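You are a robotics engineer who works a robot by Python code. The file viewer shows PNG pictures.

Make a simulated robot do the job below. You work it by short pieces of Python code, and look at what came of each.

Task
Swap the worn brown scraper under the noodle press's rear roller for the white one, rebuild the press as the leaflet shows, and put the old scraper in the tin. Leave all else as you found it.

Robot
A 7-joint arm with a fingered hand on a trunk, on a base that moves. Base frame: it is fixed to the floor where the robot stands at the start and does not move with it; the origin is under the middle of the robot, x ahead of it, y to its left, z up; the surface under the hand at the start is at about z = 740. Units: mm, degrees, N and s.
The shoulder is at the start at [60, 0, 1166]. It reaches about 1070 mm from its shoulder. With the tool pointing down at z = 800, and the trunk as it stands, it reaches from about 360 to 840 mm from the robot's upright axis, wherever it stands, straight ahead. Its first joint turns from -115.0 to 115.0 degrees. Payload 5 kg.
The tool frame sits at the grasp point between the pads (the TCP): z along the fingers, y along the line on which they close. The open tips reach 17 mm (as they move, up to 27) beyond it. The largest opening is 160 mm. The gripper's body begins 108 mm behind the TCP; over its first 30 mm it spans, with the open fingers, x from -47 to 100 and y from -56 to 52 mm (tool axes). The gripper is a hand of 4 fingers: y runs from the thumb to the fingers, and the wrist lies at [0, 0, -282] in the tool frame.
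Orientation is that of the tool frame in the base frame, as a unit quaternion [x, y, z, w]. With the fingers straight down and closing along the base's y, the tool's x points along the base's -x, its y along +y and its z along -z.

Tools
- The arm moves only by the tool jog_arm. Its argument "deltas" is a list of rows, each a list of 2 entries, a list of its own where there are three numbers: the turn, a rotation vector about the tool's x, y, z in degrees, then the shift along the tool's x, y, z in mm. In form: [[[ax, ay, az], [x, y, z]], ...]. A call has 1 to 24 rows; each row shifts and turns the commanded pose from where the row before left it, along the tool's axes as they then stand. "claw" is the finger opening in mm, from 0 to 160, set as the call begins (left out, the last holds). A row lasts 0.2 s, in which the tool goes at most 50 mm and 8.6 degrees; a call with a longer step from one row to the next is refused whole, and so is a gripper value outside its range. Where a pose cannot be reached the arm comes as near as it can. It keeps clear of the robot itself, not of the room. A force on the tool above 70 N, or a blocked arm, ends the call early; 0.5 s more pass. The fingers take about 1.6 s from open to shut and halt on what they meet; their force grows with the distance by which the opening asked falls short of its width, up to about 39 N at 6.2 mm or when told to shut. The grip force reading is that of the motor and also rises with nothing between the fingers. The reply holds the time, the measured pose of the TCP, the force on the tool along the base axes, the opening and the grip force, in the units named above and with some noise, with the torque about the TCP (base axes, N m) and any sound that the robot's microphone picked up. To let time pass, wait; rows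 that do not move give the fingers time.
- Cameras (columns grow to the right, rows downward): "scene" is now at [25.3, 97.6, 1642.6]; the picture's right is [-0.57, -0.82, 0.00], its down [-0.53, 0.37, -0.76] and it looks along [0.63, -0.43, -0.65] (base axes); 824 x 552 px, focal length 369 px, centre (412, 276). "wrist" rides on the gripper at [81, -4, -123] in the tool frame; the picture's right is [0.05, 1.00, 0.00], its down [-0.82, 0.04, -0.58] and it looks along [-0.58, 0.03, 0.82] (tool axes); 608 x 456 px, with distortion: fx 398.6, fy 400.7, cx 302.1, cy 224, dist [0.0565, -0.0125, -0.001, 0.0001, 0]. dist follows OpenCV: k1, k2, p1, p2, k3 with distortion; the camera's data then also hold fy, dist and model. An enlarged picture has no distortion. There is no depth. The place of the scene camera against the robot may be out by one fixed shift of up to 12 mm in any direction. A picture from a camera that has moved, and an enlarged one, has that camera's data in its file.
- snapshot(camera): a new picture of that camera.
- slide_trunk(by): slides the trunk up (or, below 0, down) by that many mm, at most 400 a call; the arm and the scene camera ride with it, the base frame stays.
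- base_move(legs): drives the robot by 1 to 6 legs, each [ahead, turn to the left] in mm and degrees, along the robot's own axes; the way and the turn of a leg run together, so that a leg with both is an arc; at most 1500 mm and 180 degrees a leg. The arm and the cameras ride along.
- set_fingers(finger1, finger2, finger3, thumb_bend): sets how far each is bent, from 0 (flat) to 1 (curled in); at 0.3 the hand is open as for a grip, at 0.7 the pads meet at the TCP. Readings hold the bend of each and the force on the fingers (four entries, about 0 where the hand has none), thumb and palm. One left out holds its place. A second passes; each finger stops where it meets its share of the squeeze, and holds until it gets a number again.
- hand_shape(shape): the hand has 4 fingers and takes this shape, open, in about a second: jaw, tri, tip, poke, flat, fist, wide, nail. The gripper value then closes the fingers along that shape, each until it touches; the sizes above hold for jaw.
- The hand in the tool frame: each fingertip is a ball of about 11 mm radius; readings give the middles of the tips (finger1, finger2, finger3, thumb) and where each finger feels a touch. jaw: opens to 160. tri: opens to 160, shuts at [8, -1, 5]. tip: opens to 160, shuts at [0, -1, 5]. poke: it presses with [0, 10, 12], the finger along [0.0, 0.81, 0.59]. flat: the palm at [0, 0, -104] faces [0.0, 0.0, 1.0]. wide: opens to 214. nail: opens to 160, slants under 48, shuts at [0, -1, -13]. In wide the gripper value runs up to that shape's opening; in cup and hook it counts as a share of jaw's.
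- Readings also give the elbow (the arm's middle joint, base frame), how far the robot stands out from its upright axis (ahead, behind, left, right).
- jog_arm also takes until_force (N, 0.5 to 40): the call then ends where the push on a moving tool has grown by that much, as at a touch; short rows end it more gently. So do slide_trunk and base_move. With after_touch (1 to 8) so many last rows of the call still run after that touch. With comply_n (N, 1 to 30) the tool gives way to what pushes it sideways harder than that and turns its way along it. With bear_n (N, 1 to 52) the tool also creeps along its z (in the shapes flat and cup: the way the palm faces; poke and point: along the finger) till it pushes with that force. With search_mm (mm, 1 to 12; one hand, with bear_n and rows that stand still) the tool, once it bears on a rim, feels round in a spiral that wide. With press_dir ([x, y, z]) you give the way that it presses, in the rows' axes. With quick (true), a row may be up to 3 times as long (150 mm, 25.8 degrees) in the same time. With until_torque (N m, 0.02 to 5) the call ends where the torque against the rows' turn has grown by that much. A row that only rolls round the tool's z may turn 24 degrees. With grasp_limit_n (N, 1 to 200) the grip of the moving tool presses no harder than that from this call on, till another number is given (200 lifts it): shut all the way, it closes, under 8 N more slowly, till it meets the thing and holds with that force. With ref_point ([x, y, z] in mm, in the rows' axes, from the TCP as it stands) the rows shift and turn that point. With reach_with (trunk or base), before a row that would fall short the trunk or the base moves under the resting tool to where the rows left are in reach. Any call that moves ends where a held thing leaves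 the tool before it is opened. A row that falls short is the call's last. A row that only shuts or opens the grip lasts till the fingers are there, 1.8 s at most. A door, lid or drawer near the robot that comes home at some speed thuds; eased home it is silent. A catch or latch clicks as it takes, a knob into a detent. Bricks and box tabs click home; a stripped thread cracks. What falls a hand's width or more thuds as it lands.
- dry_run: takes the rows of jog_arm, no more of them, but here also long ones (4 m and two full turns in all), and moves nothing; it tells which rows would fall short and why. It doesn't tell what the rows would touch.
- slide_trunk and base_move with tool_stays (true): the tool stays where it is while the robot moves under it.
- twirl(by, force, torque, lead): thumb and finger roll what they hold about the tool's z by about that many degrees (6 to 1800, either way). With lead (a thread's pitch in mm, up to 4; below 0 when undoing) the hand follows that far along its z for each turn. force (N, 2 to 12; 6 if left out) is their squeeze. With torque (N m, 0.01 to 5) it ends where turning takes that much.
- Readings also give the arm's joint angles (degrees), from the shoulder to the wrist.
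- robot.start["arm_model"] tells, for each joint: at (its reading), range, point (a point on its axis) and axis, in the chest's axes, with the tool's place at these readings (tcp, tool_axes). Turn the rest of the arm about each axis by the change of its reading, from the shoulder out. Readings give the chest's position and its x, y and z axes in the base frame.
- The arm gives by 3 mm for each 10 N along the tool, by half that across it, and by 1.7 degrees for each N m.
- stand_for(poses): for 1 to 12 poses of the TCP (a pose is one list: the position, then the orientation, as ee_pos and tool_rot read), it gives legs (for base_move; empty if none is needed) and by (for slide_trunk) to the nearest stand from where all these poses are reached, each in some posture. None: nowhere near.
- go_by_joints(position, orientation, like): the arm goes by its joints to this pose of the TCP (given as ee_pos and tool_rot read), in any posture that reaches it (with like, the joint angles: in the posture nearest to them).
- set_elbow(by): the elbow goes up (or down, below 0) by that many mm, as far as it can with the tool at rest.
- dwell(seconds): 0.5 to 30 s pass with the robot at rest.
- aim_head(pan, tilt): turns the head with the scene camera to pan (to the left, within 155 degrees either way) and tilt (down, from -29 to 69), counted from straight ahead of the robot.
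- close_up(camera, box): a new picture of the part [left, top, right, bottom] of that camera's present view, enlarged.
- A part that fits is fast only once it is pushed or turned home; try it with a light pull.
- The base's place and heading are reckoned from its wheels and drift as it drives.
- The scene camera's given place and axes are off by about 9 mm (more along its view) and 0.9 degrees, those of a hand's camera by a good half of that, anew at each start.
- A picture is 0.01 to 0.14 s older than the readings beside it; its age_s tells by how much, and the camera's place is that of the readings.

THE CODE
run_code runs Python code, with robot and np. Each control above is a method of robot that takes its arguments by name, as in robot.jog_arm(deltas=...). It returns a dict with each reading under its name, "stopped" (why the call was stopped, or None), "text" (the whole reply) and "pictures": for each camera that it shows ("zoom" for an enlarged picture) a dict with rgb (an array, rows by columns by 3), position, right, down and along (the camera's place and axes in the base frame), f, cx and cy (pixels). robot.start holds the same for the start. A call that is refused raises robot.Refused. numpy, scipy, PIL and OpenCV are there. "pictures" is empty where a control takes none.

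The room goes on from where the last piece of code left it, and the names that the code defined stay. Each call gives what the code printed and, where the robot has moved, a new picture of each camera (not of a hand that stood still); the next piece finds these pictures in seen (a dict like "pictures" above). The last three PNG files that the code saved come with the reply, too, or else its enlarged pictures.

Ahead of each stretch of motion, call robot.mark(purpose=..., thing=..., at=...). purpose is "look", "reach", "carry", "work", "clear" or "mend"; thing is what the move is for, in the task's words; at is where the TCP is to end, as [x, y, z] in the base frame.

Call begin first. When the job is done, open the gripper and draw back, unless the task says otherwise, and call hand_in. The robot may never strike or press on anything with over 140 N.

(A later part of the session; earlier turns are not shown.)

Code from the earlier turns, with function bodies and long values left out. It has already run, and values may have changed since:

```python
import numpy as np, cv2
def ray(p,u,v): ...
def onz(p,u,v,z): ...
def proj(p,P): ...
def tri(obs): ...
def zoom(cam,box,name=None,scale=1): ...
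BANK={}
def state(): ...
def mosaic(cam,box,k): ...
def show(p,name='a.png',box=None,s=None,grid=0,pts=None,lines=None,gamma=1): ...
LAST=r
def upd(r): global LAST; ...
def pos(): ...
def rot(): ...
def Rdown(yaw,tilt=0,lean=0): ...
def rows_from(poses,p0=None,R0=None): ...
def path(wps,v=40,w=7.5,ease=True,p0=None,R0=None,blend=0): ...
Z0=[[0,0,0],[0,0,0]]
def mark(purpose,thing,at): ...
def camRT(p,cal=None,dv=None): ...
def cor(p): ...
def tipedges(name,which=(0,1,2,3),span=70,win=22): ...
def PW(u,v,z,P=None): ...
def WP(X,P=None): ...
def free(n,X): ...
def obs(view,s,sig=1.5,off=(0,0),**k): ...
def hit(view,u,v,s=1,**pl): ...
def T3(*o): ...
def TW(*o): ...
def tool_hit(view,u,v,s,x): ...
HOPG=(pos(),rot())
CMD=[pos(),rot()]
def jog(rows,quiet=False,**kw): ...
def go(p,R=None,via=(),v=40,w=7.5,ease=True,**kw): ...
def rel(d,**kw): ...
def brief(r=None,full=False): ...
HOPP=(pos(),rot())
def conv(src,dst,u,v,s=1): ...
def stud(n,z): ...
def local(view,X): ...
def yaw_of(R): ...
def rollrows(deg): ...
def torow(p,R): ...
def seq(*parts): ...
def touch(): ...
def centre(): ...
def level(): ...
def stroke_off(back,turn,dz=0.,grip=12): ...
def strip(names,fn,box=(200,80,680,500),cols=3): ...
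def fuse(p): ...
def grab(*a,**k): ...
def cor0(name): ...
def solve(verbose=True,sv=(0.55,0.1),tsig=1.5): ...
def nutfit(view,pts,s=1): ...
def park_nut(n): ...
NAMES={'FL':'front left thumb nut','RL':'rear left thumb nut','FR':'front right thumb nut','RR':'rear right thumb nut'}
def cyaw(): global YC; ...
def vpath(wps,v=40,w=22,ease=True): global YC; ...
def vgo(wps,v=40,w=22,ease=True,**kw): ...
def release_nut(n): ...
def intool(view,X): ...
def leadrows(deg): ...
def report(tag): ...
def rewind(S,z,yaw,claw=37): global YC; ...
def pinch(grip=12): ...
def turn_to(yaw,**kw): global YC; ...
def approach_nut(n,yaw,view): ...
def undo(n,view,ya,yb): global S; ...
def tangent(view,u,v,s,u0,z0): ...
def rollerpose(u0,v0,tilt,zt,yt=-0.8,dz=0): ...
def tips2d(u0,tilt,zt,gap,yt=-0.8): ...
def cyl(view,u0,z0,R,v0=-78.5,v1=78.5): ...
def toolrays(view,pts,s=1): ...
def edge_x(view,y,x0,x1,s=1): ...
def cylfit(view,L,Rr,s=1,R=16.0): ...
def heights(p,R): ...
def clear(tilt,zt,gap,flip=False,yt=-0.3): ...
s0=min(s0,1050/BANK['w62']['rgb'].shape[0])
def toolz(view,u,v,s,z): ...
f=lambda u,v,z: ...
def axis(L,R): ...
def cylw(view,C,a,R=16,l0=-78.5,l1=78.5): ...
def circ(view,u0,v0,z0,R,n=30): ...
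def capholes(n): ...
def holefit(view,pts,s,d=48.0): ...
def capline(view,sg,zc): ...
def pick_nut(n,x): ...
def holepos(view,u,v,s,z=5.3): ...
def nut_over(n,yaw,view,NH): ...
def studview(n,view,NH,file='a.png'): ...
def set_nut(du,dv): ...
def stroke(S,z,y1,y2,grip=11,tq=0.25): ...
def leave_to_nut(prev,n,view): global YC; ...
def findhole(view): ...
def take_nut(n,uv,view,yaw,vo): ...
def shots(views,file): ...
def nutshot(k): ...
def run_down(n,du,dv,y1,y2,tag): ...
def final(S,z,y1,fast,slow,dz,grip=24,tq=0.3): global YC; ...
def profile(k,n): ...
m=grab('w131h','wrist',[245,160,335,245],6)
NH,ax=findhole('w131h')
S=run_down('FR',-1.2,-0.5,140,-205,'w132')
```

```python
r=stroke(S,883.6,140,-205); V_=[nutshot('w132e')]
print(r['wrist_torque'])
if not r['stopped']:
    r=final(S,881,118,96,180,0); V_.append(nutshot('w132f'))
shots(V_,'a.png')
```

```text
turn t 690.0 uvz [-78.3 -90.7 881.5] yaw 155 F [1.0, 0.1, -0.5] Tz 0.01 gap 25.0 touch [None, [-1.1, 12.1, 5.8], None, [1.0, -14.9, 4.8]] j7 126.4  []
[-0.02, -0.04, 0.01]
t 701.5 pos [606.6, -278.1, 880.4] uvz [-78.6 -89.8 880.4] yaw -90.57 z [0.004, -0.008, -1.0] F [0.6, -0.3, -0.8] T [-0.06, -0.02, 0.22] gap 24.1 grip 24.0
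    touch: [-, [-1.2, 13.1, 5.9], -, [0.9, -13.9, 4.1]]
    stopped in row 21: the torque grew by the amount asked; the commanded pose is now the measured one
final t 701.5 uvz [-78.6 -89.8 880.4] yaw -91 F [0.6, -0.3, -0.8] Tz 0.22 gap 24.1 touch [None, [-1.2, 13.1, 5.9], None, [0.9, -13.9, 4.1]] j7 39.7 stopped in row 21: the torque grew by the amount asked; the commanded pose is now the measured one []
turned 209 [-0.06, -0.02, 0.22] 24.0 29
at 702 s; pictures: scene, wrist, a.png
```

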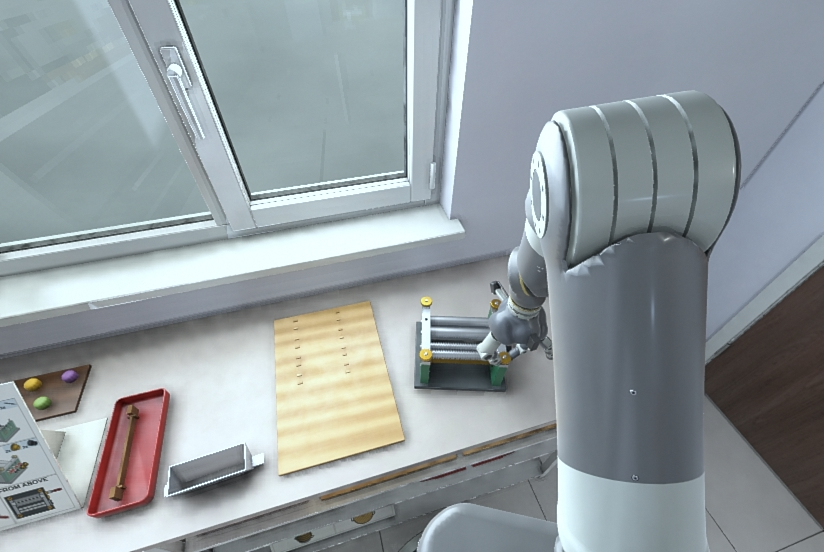

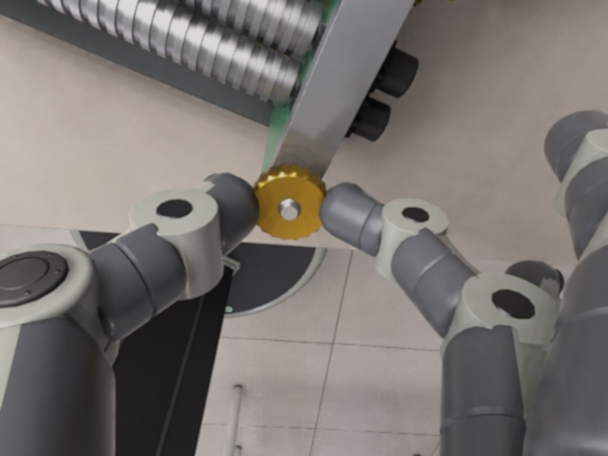

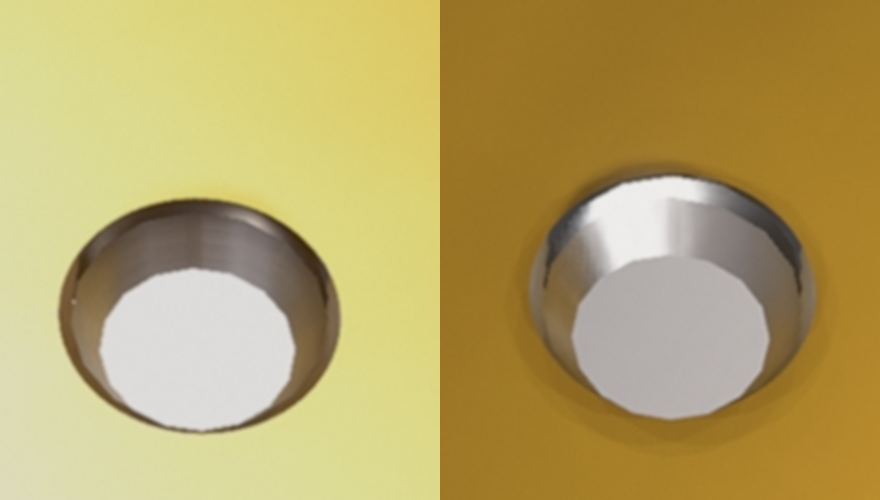

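```python
print(HOPP,HOPG); print(list(BANK.keys()))
for k in ['w5','w6','w7','w8','w9']:
    if k in BANK: print(k,BANK[k]['ee'].round(1),BANK[k]['rgb'].shape, np.round(BANK[k]['q'],3))
show(BANK['w5'],'a.png'); show(BANK['w7'],'b.png'); show(BANK['w8'],'c.png')
```

```text
(array([611.4, 385.1, 785.4]), Rotation.from_matrix(array([[-0.,  1., -0.],
                            [ 1.,  0.,  0.],
                            [ 0.,  0., -1.]]))) (array([ 739.9, -231.6,  897.2]), Rotation.from_matrix(array([[ 0.36,  0.93,  0.  ],
                            [ 0.93, -0.36, -0.  ],
                            [ 0.  ,  0.  , -1.  ]])))
['s2', 'w2', 'w2full', 's2full', 's2b', 'w3', 's3', 'w4', 's4', 'w5', 's6', 'w7', 'w8', 's8', 'w9', 'w9z', 's9h', 'w10', 'w11', 'w12', 's12', 'w13', 'w14', 'w15', 'w16', 'n0', 'w17', 'w18', 'w19', 'w20', 'w21', 'w22', 'w23', 'w24', 'w25', 'n1', 'n2', 'w26', 'w27', 'w28', 'n3', 'w29', 'w30', 'w31', 'w32', 'w33', 'w34', 's34', 'w35', 'w36', 'w37', 'w38', 'w39', 'w40', 's40', 'w41', 's41', 'w42', 'w43', 'w44', 's44', 'w45', 'w46', 'w47', 's47', 'w48', 's48', 'w49', 'w50', 'w51', 's51', 'Zs', 'sill', 'w52', 's52', 'w53', 'w54', 's54', 'w55', 'w56', 'w57', 'w58', 'w60', 's61', 'w61', 's61b', 's62', 'w62', 'w63', 'w64', 'w65', 's65', 'w66', 's66', 'w67', 's67', 'w68', 's68', 's68b', 'w69', 'w70', 's70', 'w71', 's71', 'w72', 's72', 'w73', 's73', 's73b', 'w74', 'w75', 'w76', 'w77', 's77', 'w78', 's78', 'w79', 's79', 'w80', 'w81', 'w82', 'w83', 's83', 's84', 'w85', 's85', 'w86', 's86', 'w87', 's87', 'w88', 'w89', 's89', 'w90', 's90', 'w91', 's91', 'w92', 's92', 'w93', 's93', 'w94', 's94', 'w95', 's95', 'w96', 's96', 'w97', 's97', 'w98', 'w99', 's99', 's100', 'w101', 's101', 'w102', 's102', 's103', 's104', 'w105', 'w106', 'w107', 'w108', 's108', 'w109', 'w110',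 'w111', 'w112', 'w113', 'w114', 'w115', 'w116', 'w117', 'w118', 'w119', 'w120', 'w121', 'w122h', 'w122', 'w122z', 'w123a', 'w123b', 'w123c', 'w123d', 'w124', 'w125', 'w126', 'w127', 'w128h', 'w128', 'w128z', 'w129a', 'w129b', 'w129c', 'w129d', 'w129e', 'w129f', 'w130', 'w131h', 'w131', 'w131z', 'w132a', 'w132b', 'w132c', 'w132d', 'w132e', 'w132f']
w5 [ 740.1 -231.9  897.1] (1320, 1776, 3) [0.82 0.56 0.   0.  ]
w7 [612.4 384.3 784.8] (1320, 1776, 3) [ 0.71  0.71  0.   -0.  ]
w8 [611.  384.4 785.1] (1320, 1776, 3) [-0.71 -0.71 -0.    0.  ]
w9 [725.4 -19.5 935.4] (1320, 1776, 3) [ 0.77  0.64 -0.    0.  ]
at 702 s; pictures: a.png, b.png, c.png
```

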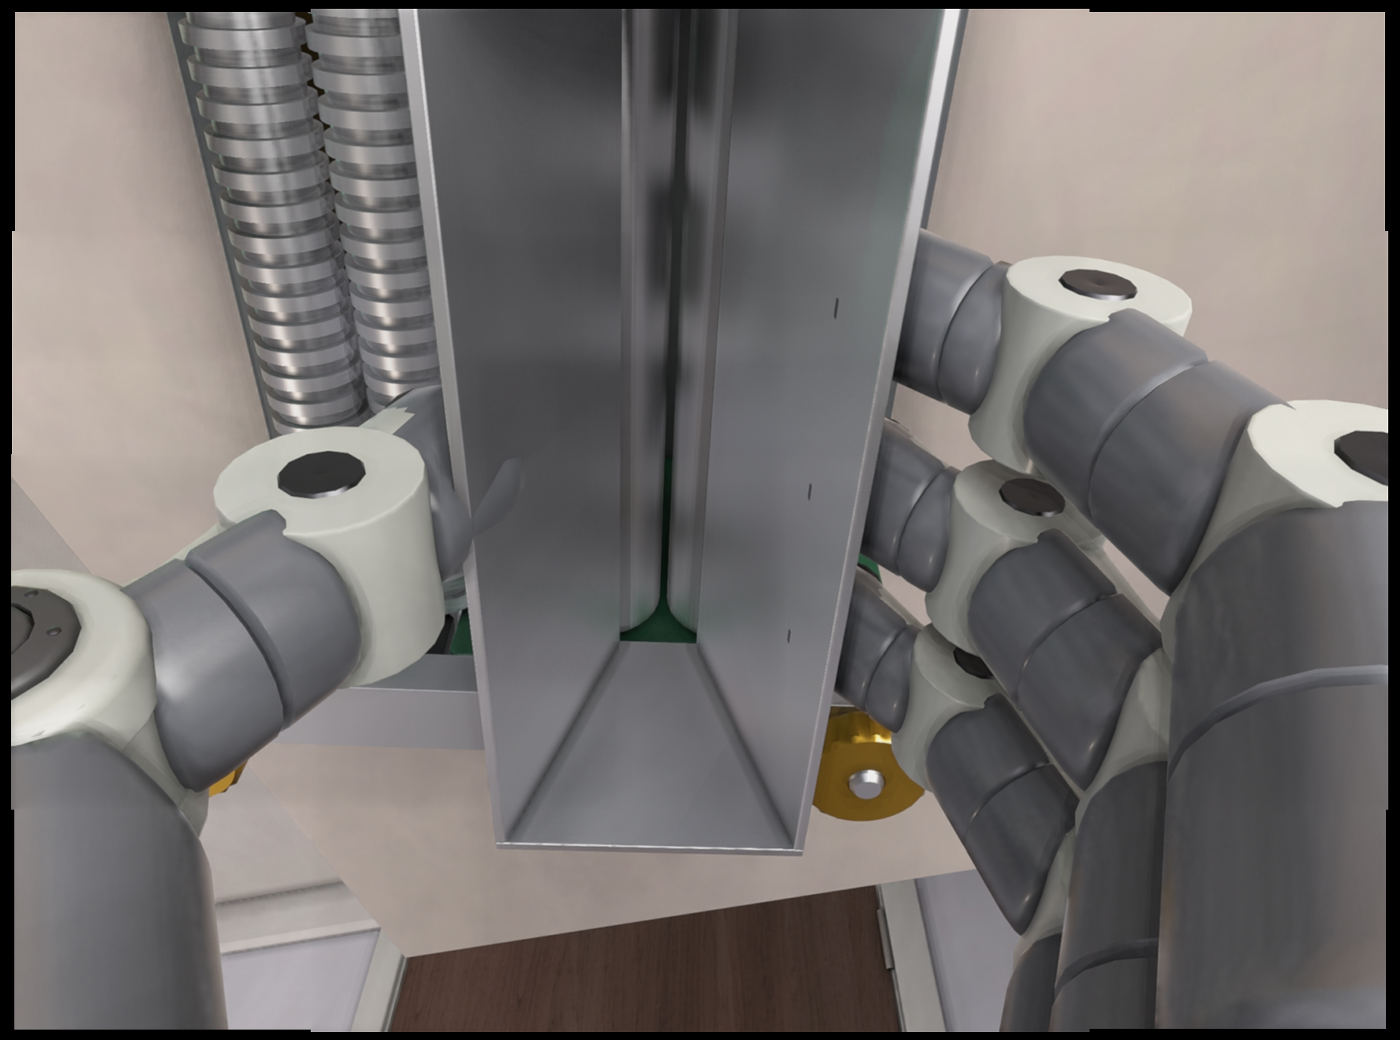

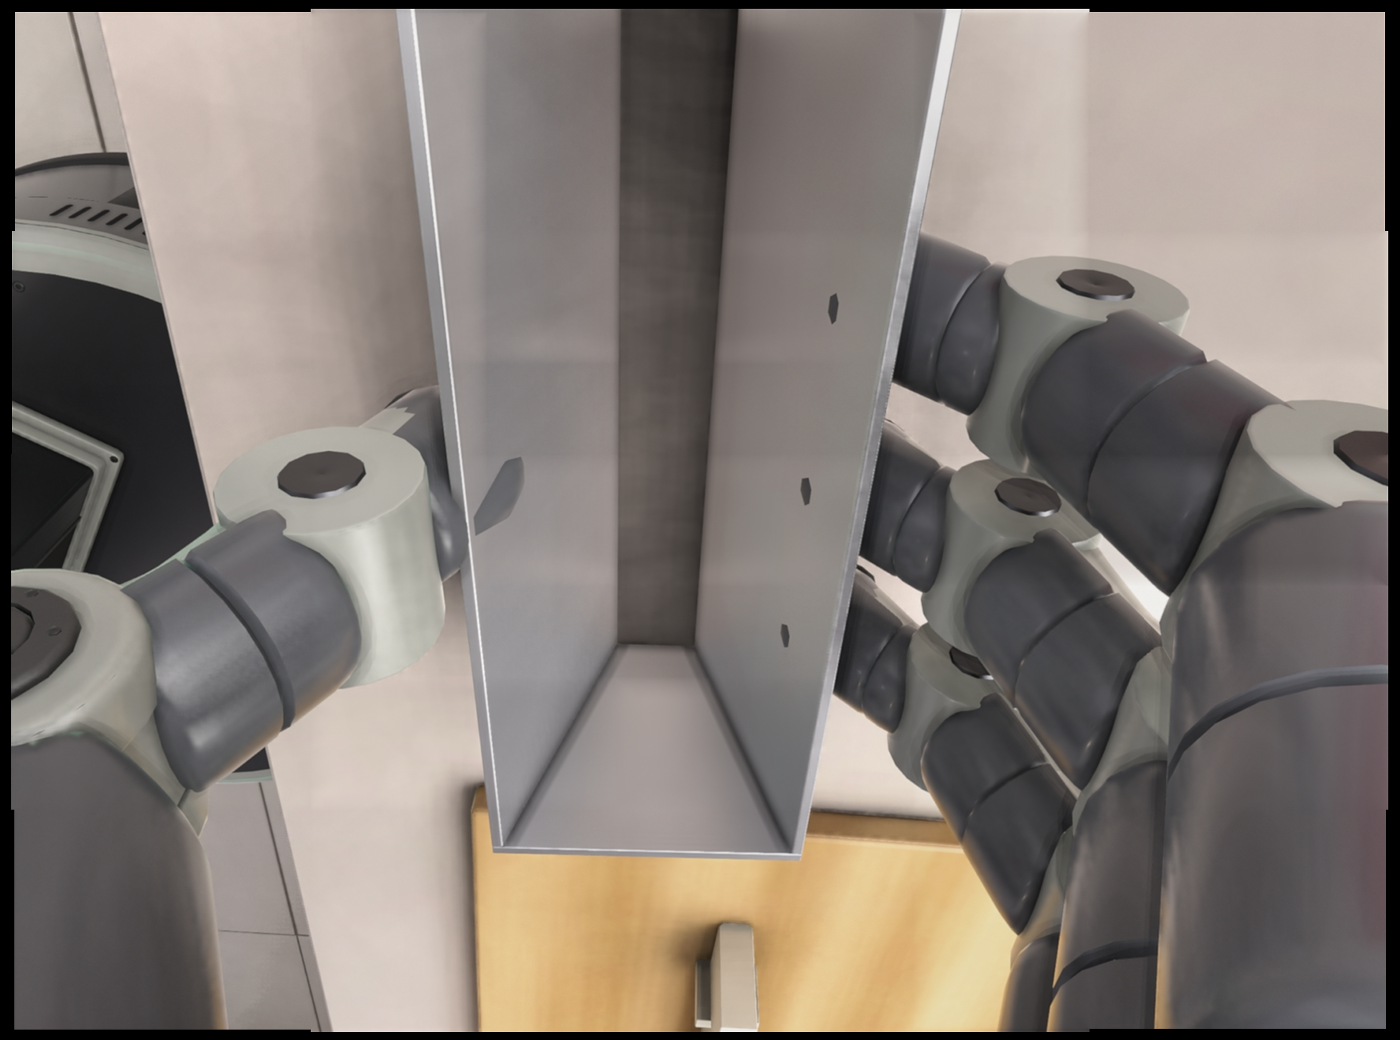

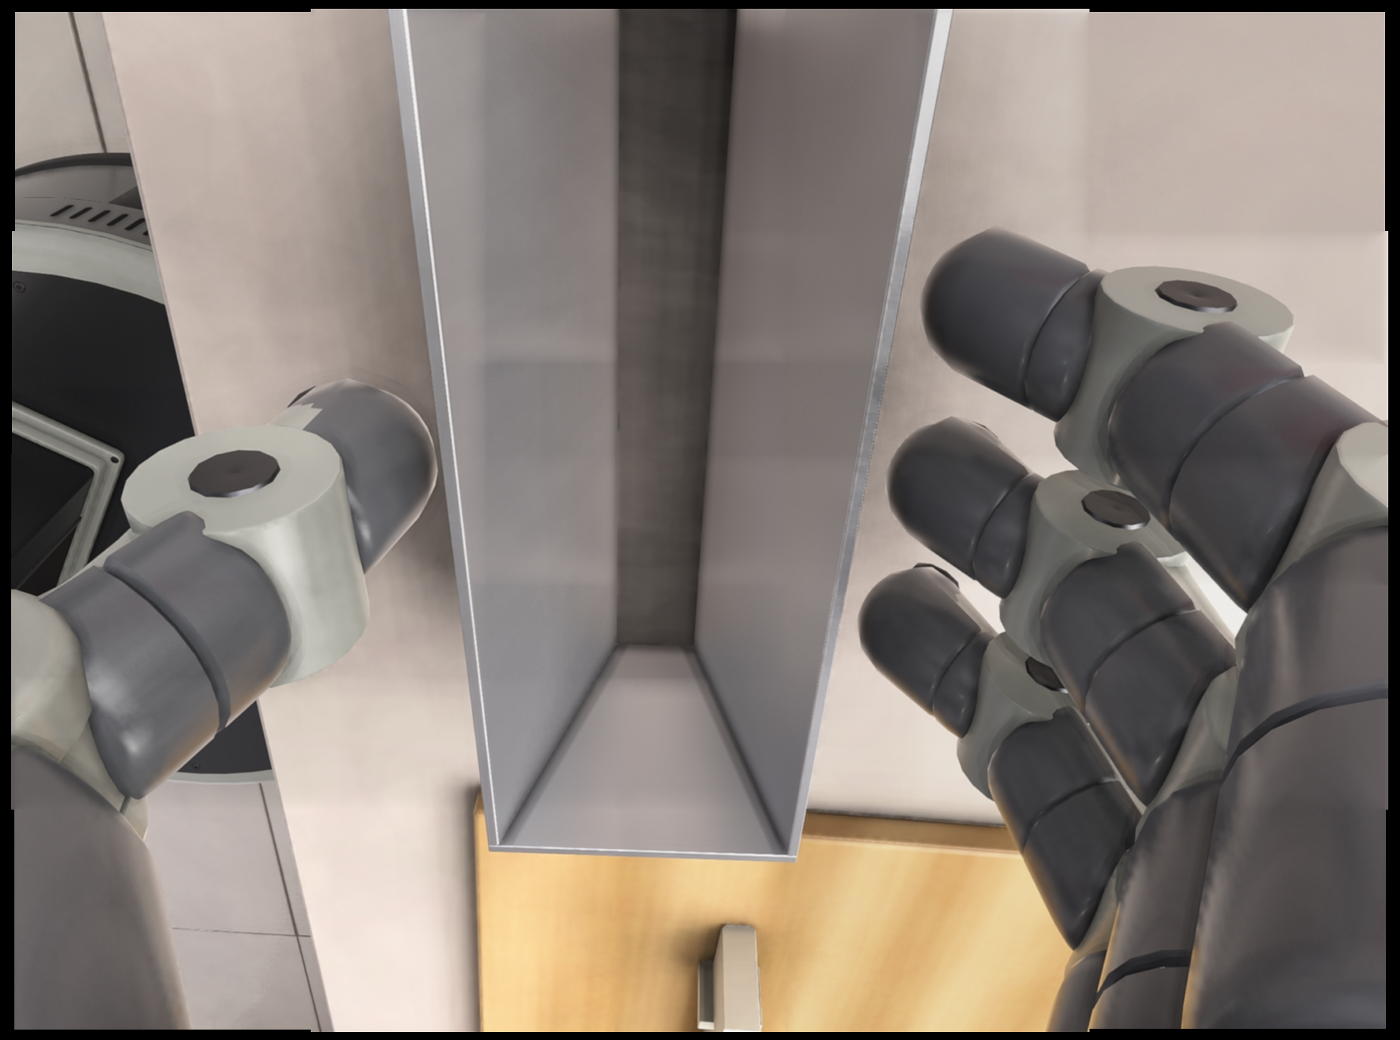

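```python
for k in ['s2','w2','w2full','s2full','s2b','w3','s3','s4','s6','s8','s9h']:
    print(k,BANK[k]['rgb'].shape,BANK[k].get('ee'), BANK[k].get('box'))
show(BANK['s2'],'a.png'); show(BANK['w2'],'b.png'); show(BANK['s2b'],'c.png')
import glob; print(glob.glob('*.png'))
```

```text
s2 (720, 960, 3) None None
w2 (945, 1323, 3) [ 611.93 -340.8  1026.48] None
w2full (456, 608, 3) [ 611.93 -340.8  1026.48] None
s2full (552, 824, 3) None None
s2b (1170, 960, 3) None None
w3 (1320, 1776, 3) [ 681.18 -254.91 1029.76] None
s3 (720, 960, 3) [ 681.4 -254.7 1029.5] None
s4 (1080, 960, 3) [ 735.2 -231.3  965.8] None
s6 (720, 960, 3) [ 741.8 -233.   927.1] None
s8 (720, 960, 3) [611.4 385.1 785.4] None
s9h (510, 780, 3) [725.5 -19.2 935.3] None
['a.png', 'c.png', 'b.png']
at 702 s; pictures: a.png, b.png, c.png
```

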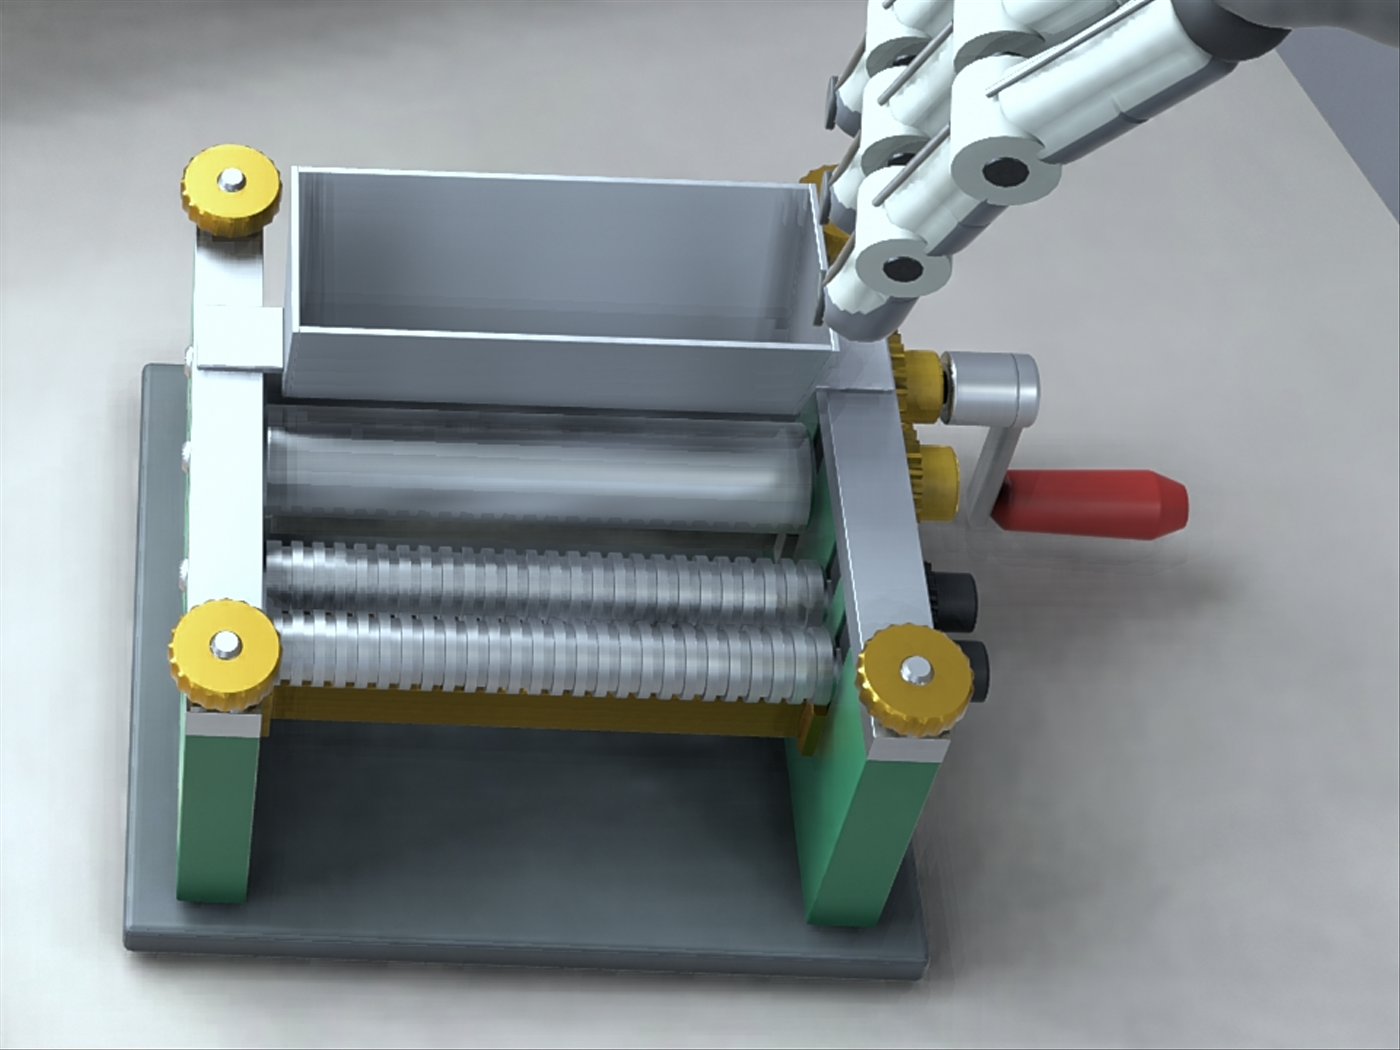

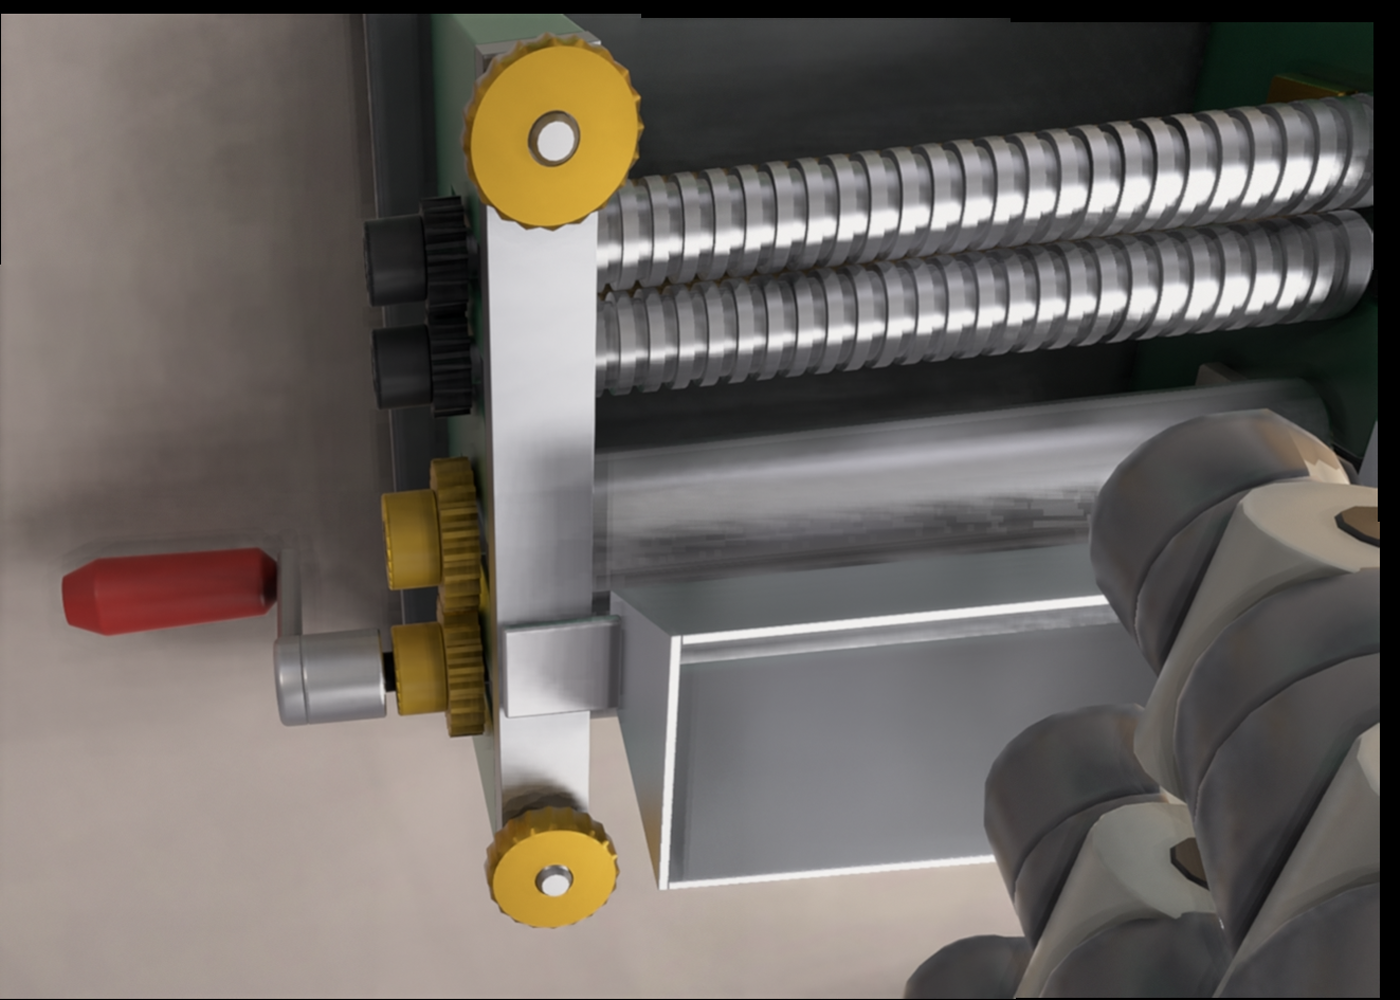

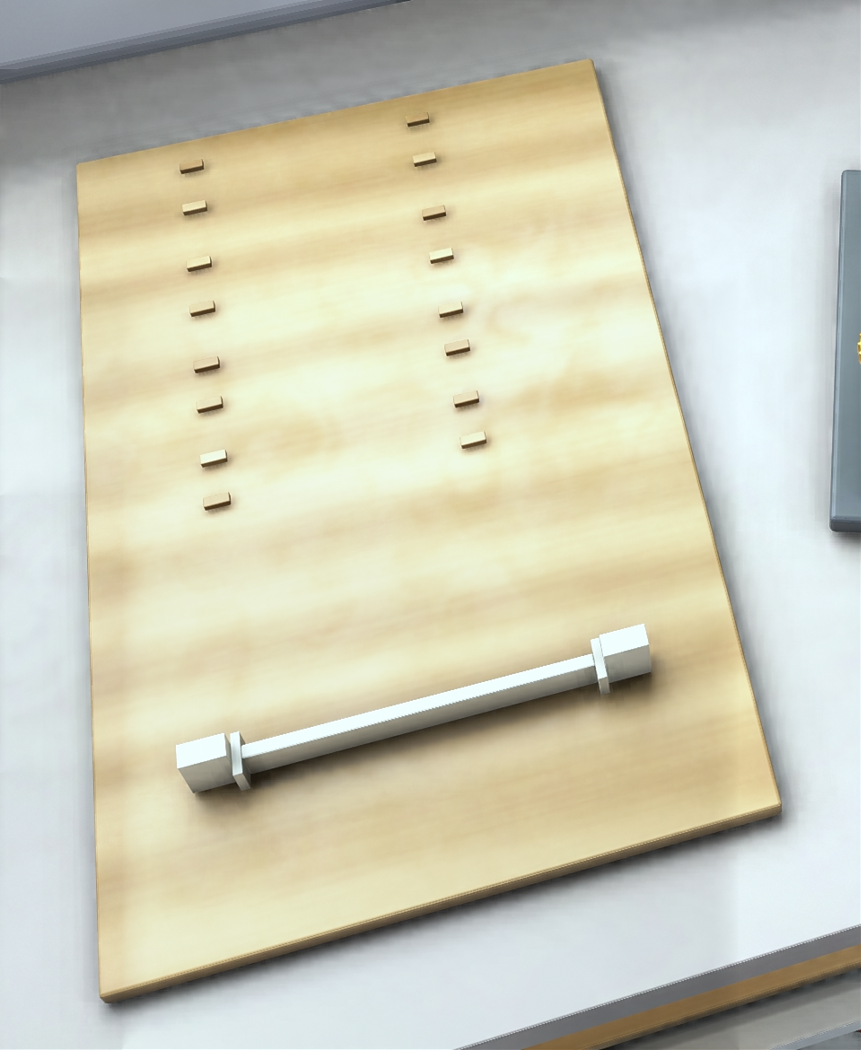

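```python
m=grab('s133l','scene',[0,375,110,535],6); show(m,'a.png')
m=grab('s133','scene',[400,280,560,400],6); show(m,'b.png')
m=grab('s133h','scene',[150,425,280,510],6); show(m,'c.png')
```

```text
at 702 s; pictures: a.png, b.png, c.png
```

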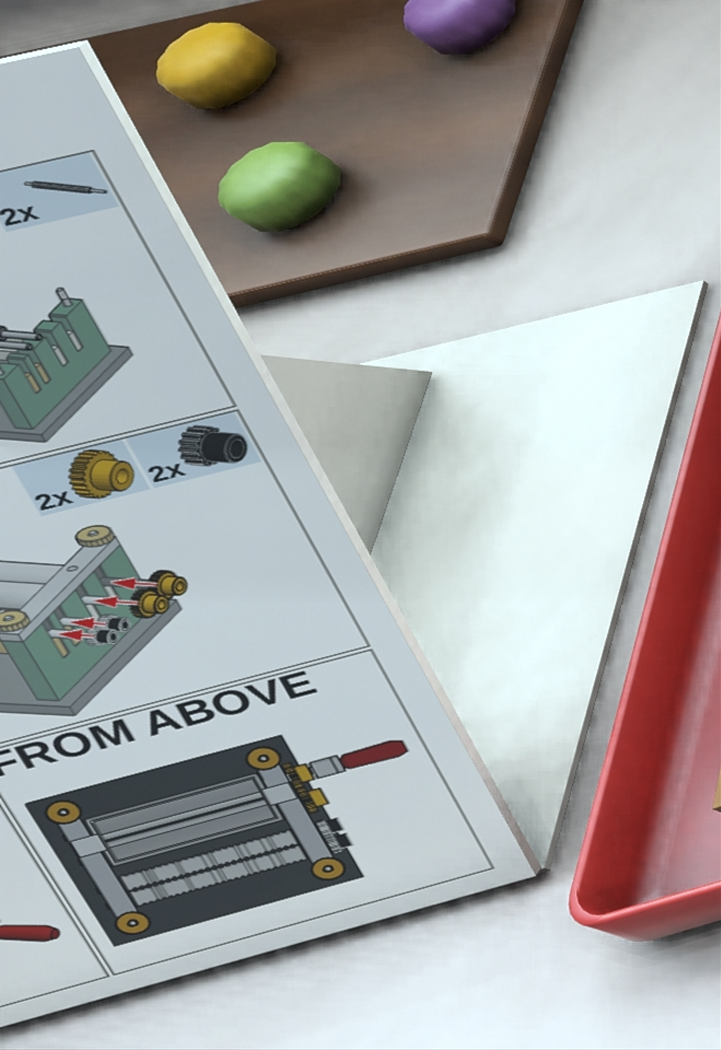

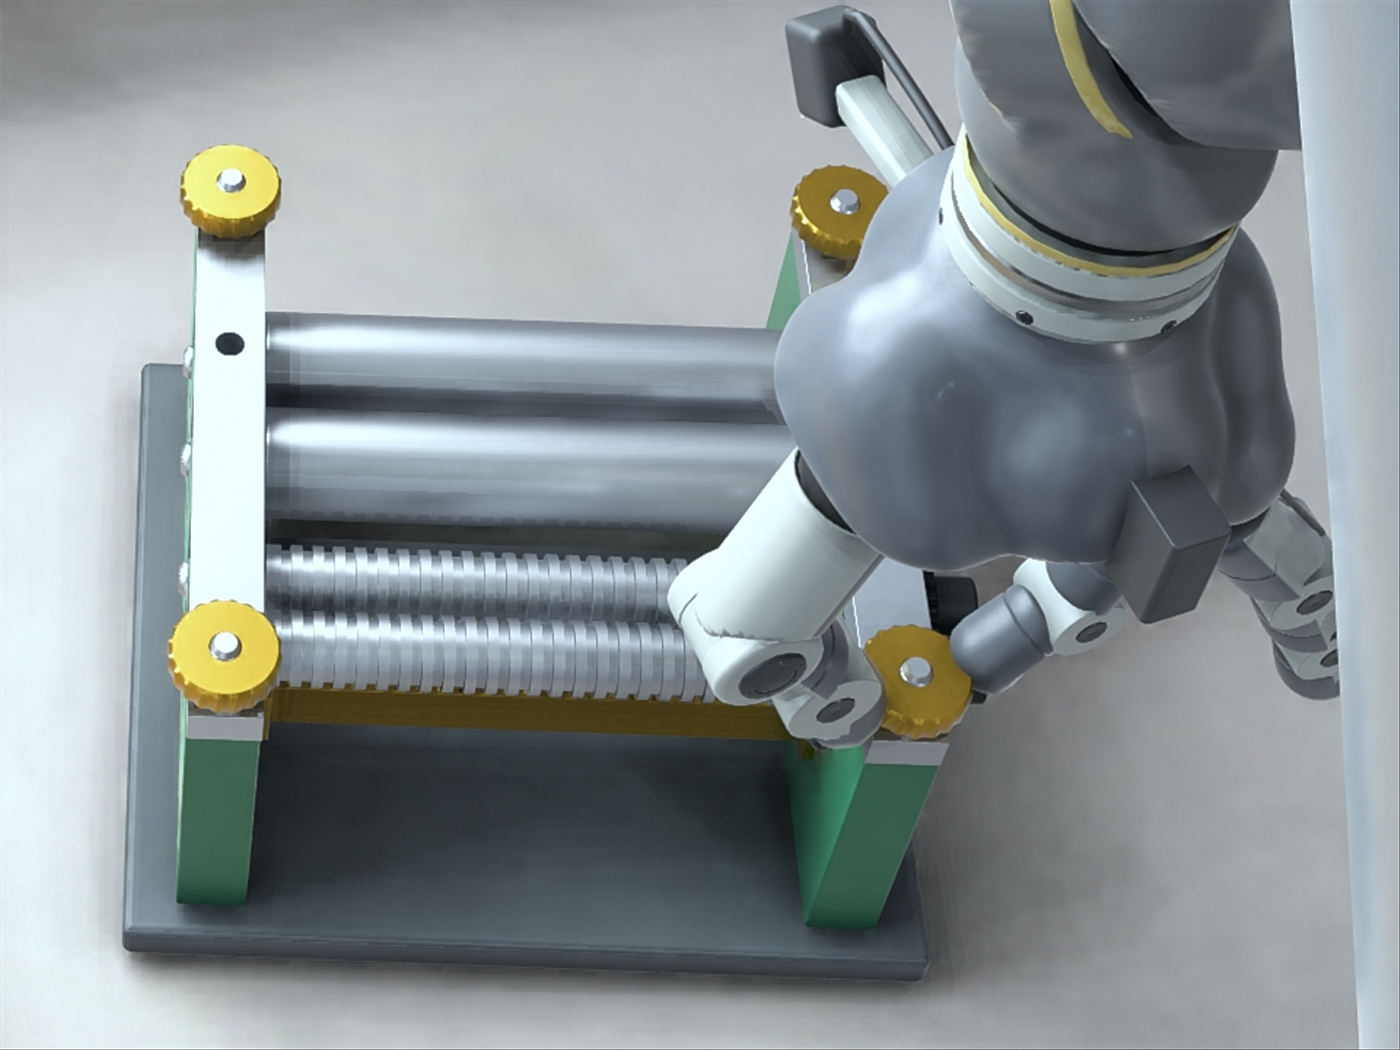

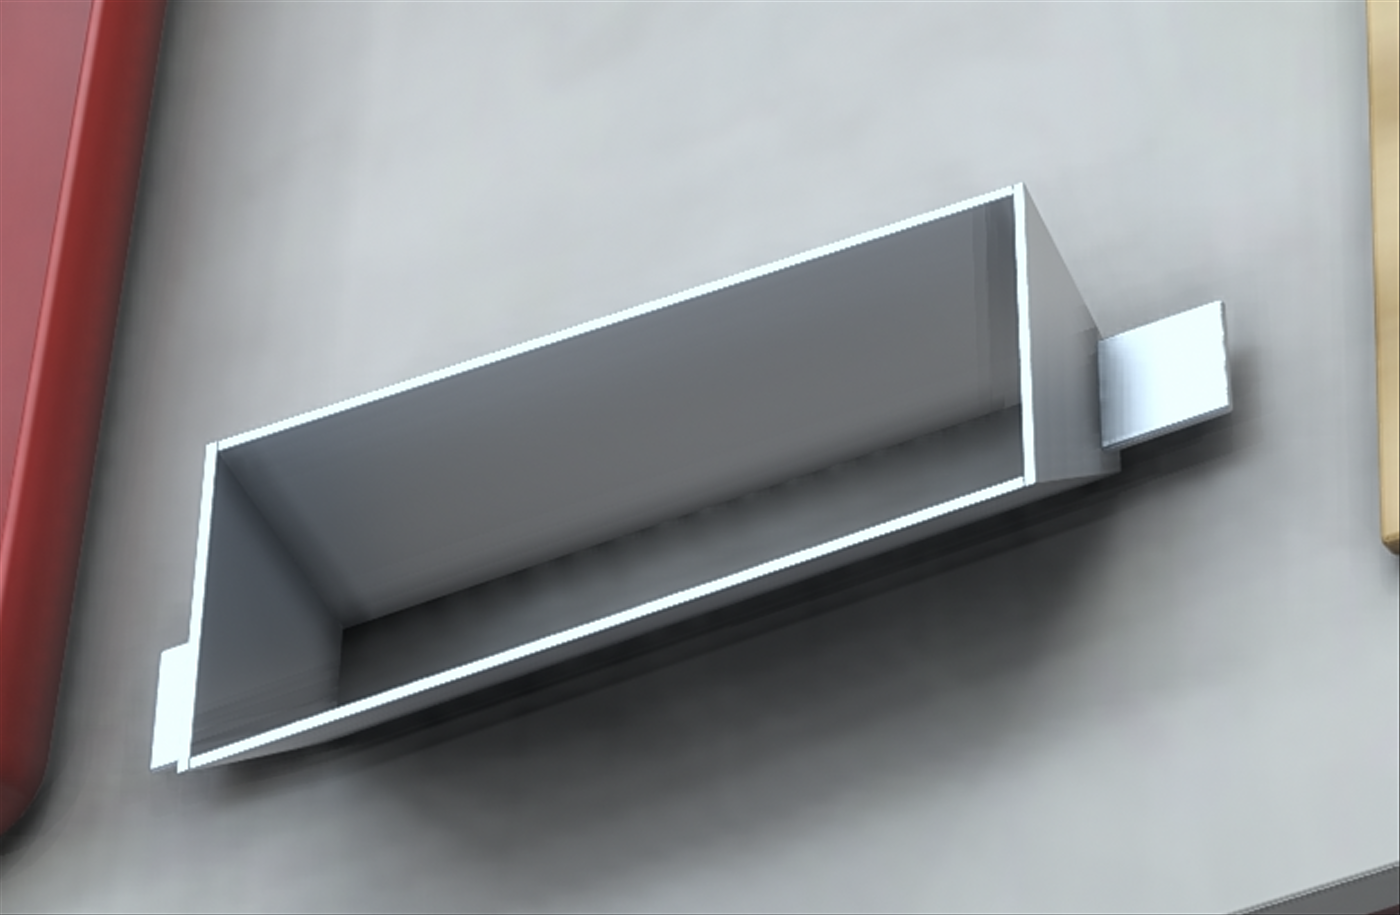

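```python
YC=-91; print(cyaw())
mark('clear',NAMES['FR'],CMD[0]+[0,0,30])
jog([Z0,[[0,0,0],[0,0,-6]]],claw=40,quiet=True)
H=HOPP[0].copy()
mark('reach','hopper',H)
p=CMD[0].copy()
w=[(p+[0,5,36],-88),(np.r_[608,-150,945],-70),(np.r_[610,250,915],-15),(H+[0,-8,95],-1),(H+[0,0,62],0)]
r=jog(vpath(w,v=45),claw=60,quiet=True); report('over hopper')
r=robot.hand_shape(shape='jaw'); upd(r)
m=grab('w134'); show(m,'a.png')
```

```text
-90.57387657035798
over hopper t 708.2 uvz [-309.5  532.3  847.6] yaw -0 F [-0.1, -1.3, 0.5] Tz -0.02 gap 59.7 touch None j7 36.4  []
at 709 s; pictures: scene, wrist, a.png
```

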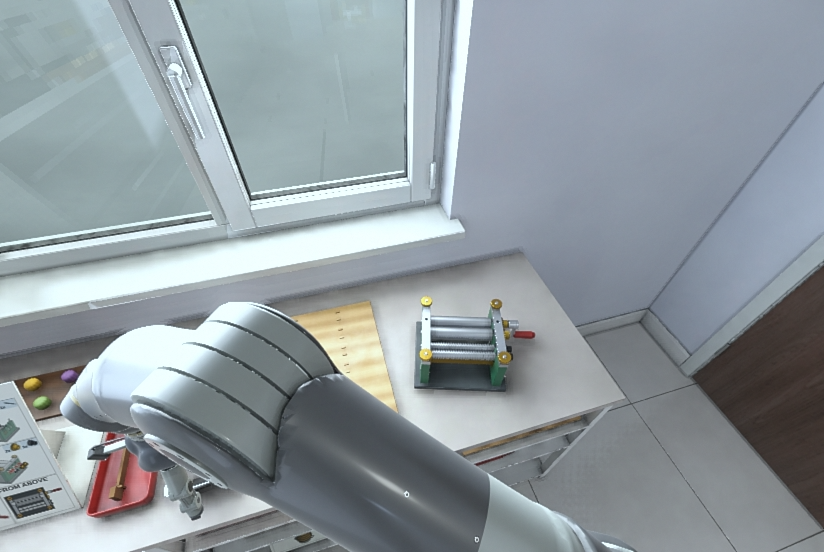

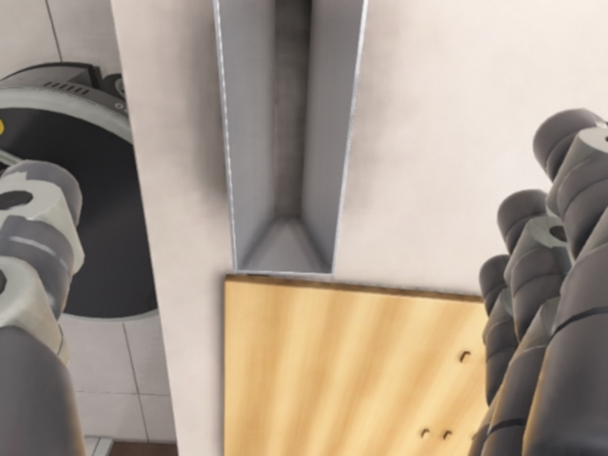

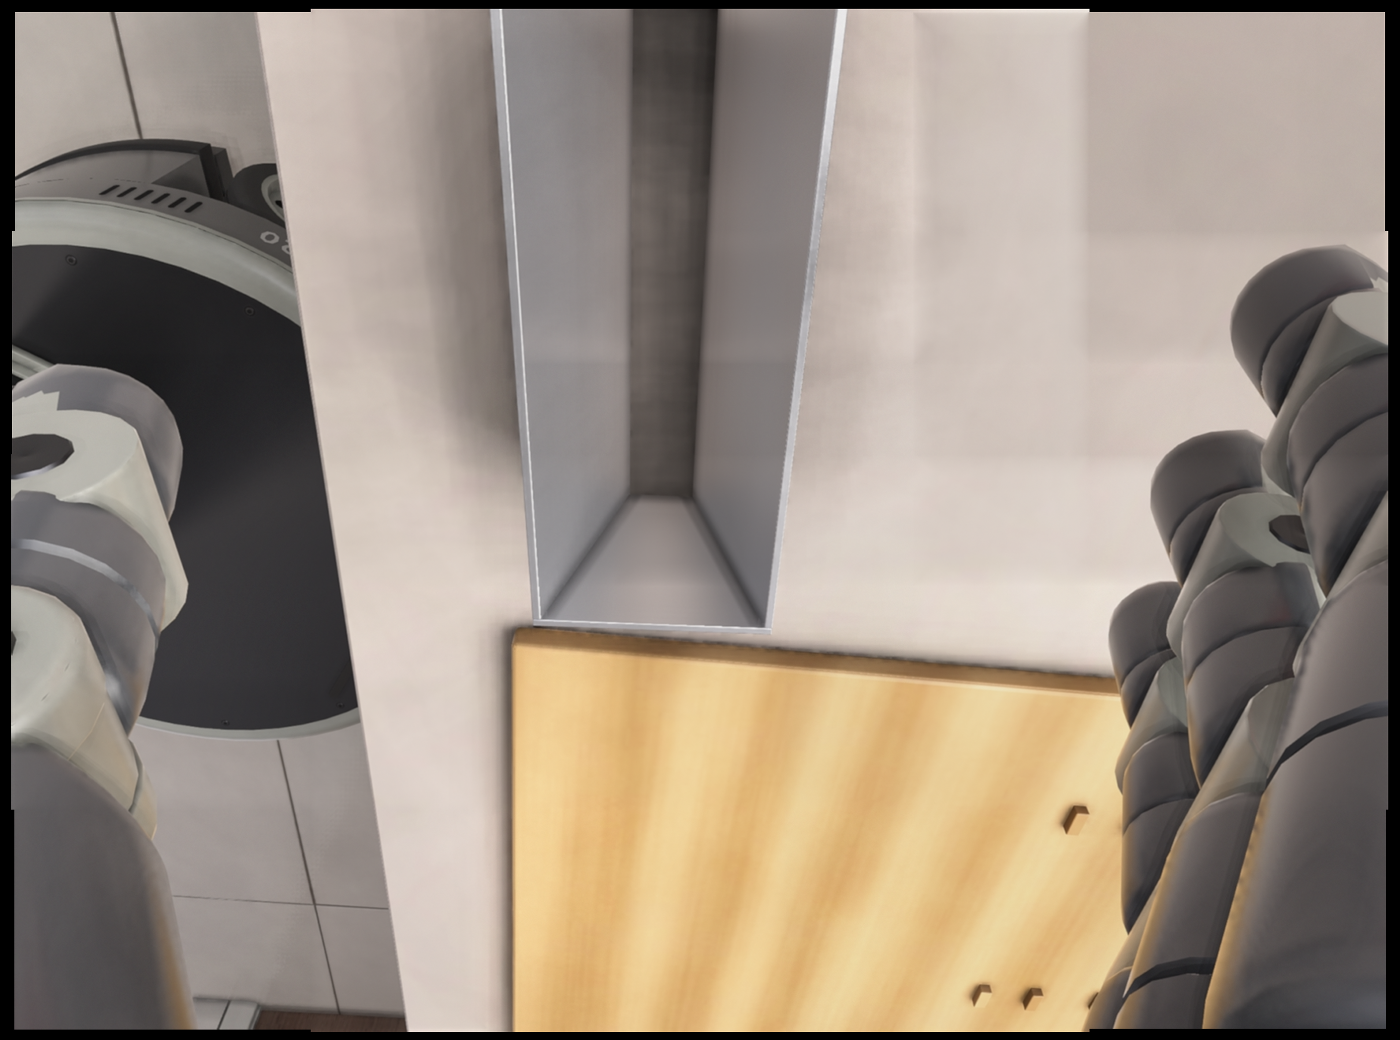

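```python
for z in (795,800,805):
    print(z,[hit('w8',*q,s0,z=z).round(1) for q in [(489,851),(796,861),(389,10),(953,10)]])
    print(z,[hit('w134',*q,s0,z=z).round(1) for q in [(533,625),(771,632),(491,10),(846,10)]])
m=grab('s134','scene',[400,280,560,400],6); show(m,'b.png'); show(BANK['s8'],'c.png')
print(pos(),CMD[0])
```

```text
795 [array([-311.9,  447.5,  795. ]), array([-257.1,  468.9,  795. ]), array([-363.2,  581. ,  795. ]), array([-309.6,  604.9,  795. ])]
795 [array([-312.2,  451. ,  795. ]), array([-258.5,  472.5,  795. ]), array([-359.9,  574.9,  795. ]), array([-307.2,  598.2,  795. ])]
800 [array([-313.1,  454.7,  800. ]), array([-260.8,  475.1,  800. ]), array([-362.1,  582.1,  800. ]), array([-311.,  605.,  800.])]
800 [array([-312.9,  455.5,  800. ]), array([-260.8,  476.4,  800. ]), array([-359.2,  575.9,  800. ]), array([-308.1,  598.4,  800. ])]
805 [array([-314.4,  461.9,  805. ]), array([-264.5,  481.4,  805. ]), array([-361. ,  583.3,  805. ]), array([-312.3,  605. ,  805. ])]
805 [array([-313.6,  460.1,  805. ]), array([-263. ,  480.4,  805. ]), array([-358.6,  576.8,  805. ]), array([-308.9,  598.7,  805. ])]
[613.4 385.2 847.7] [612.92 385.34 847.56]
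at 709 s; pictures: b.png, c.png
```

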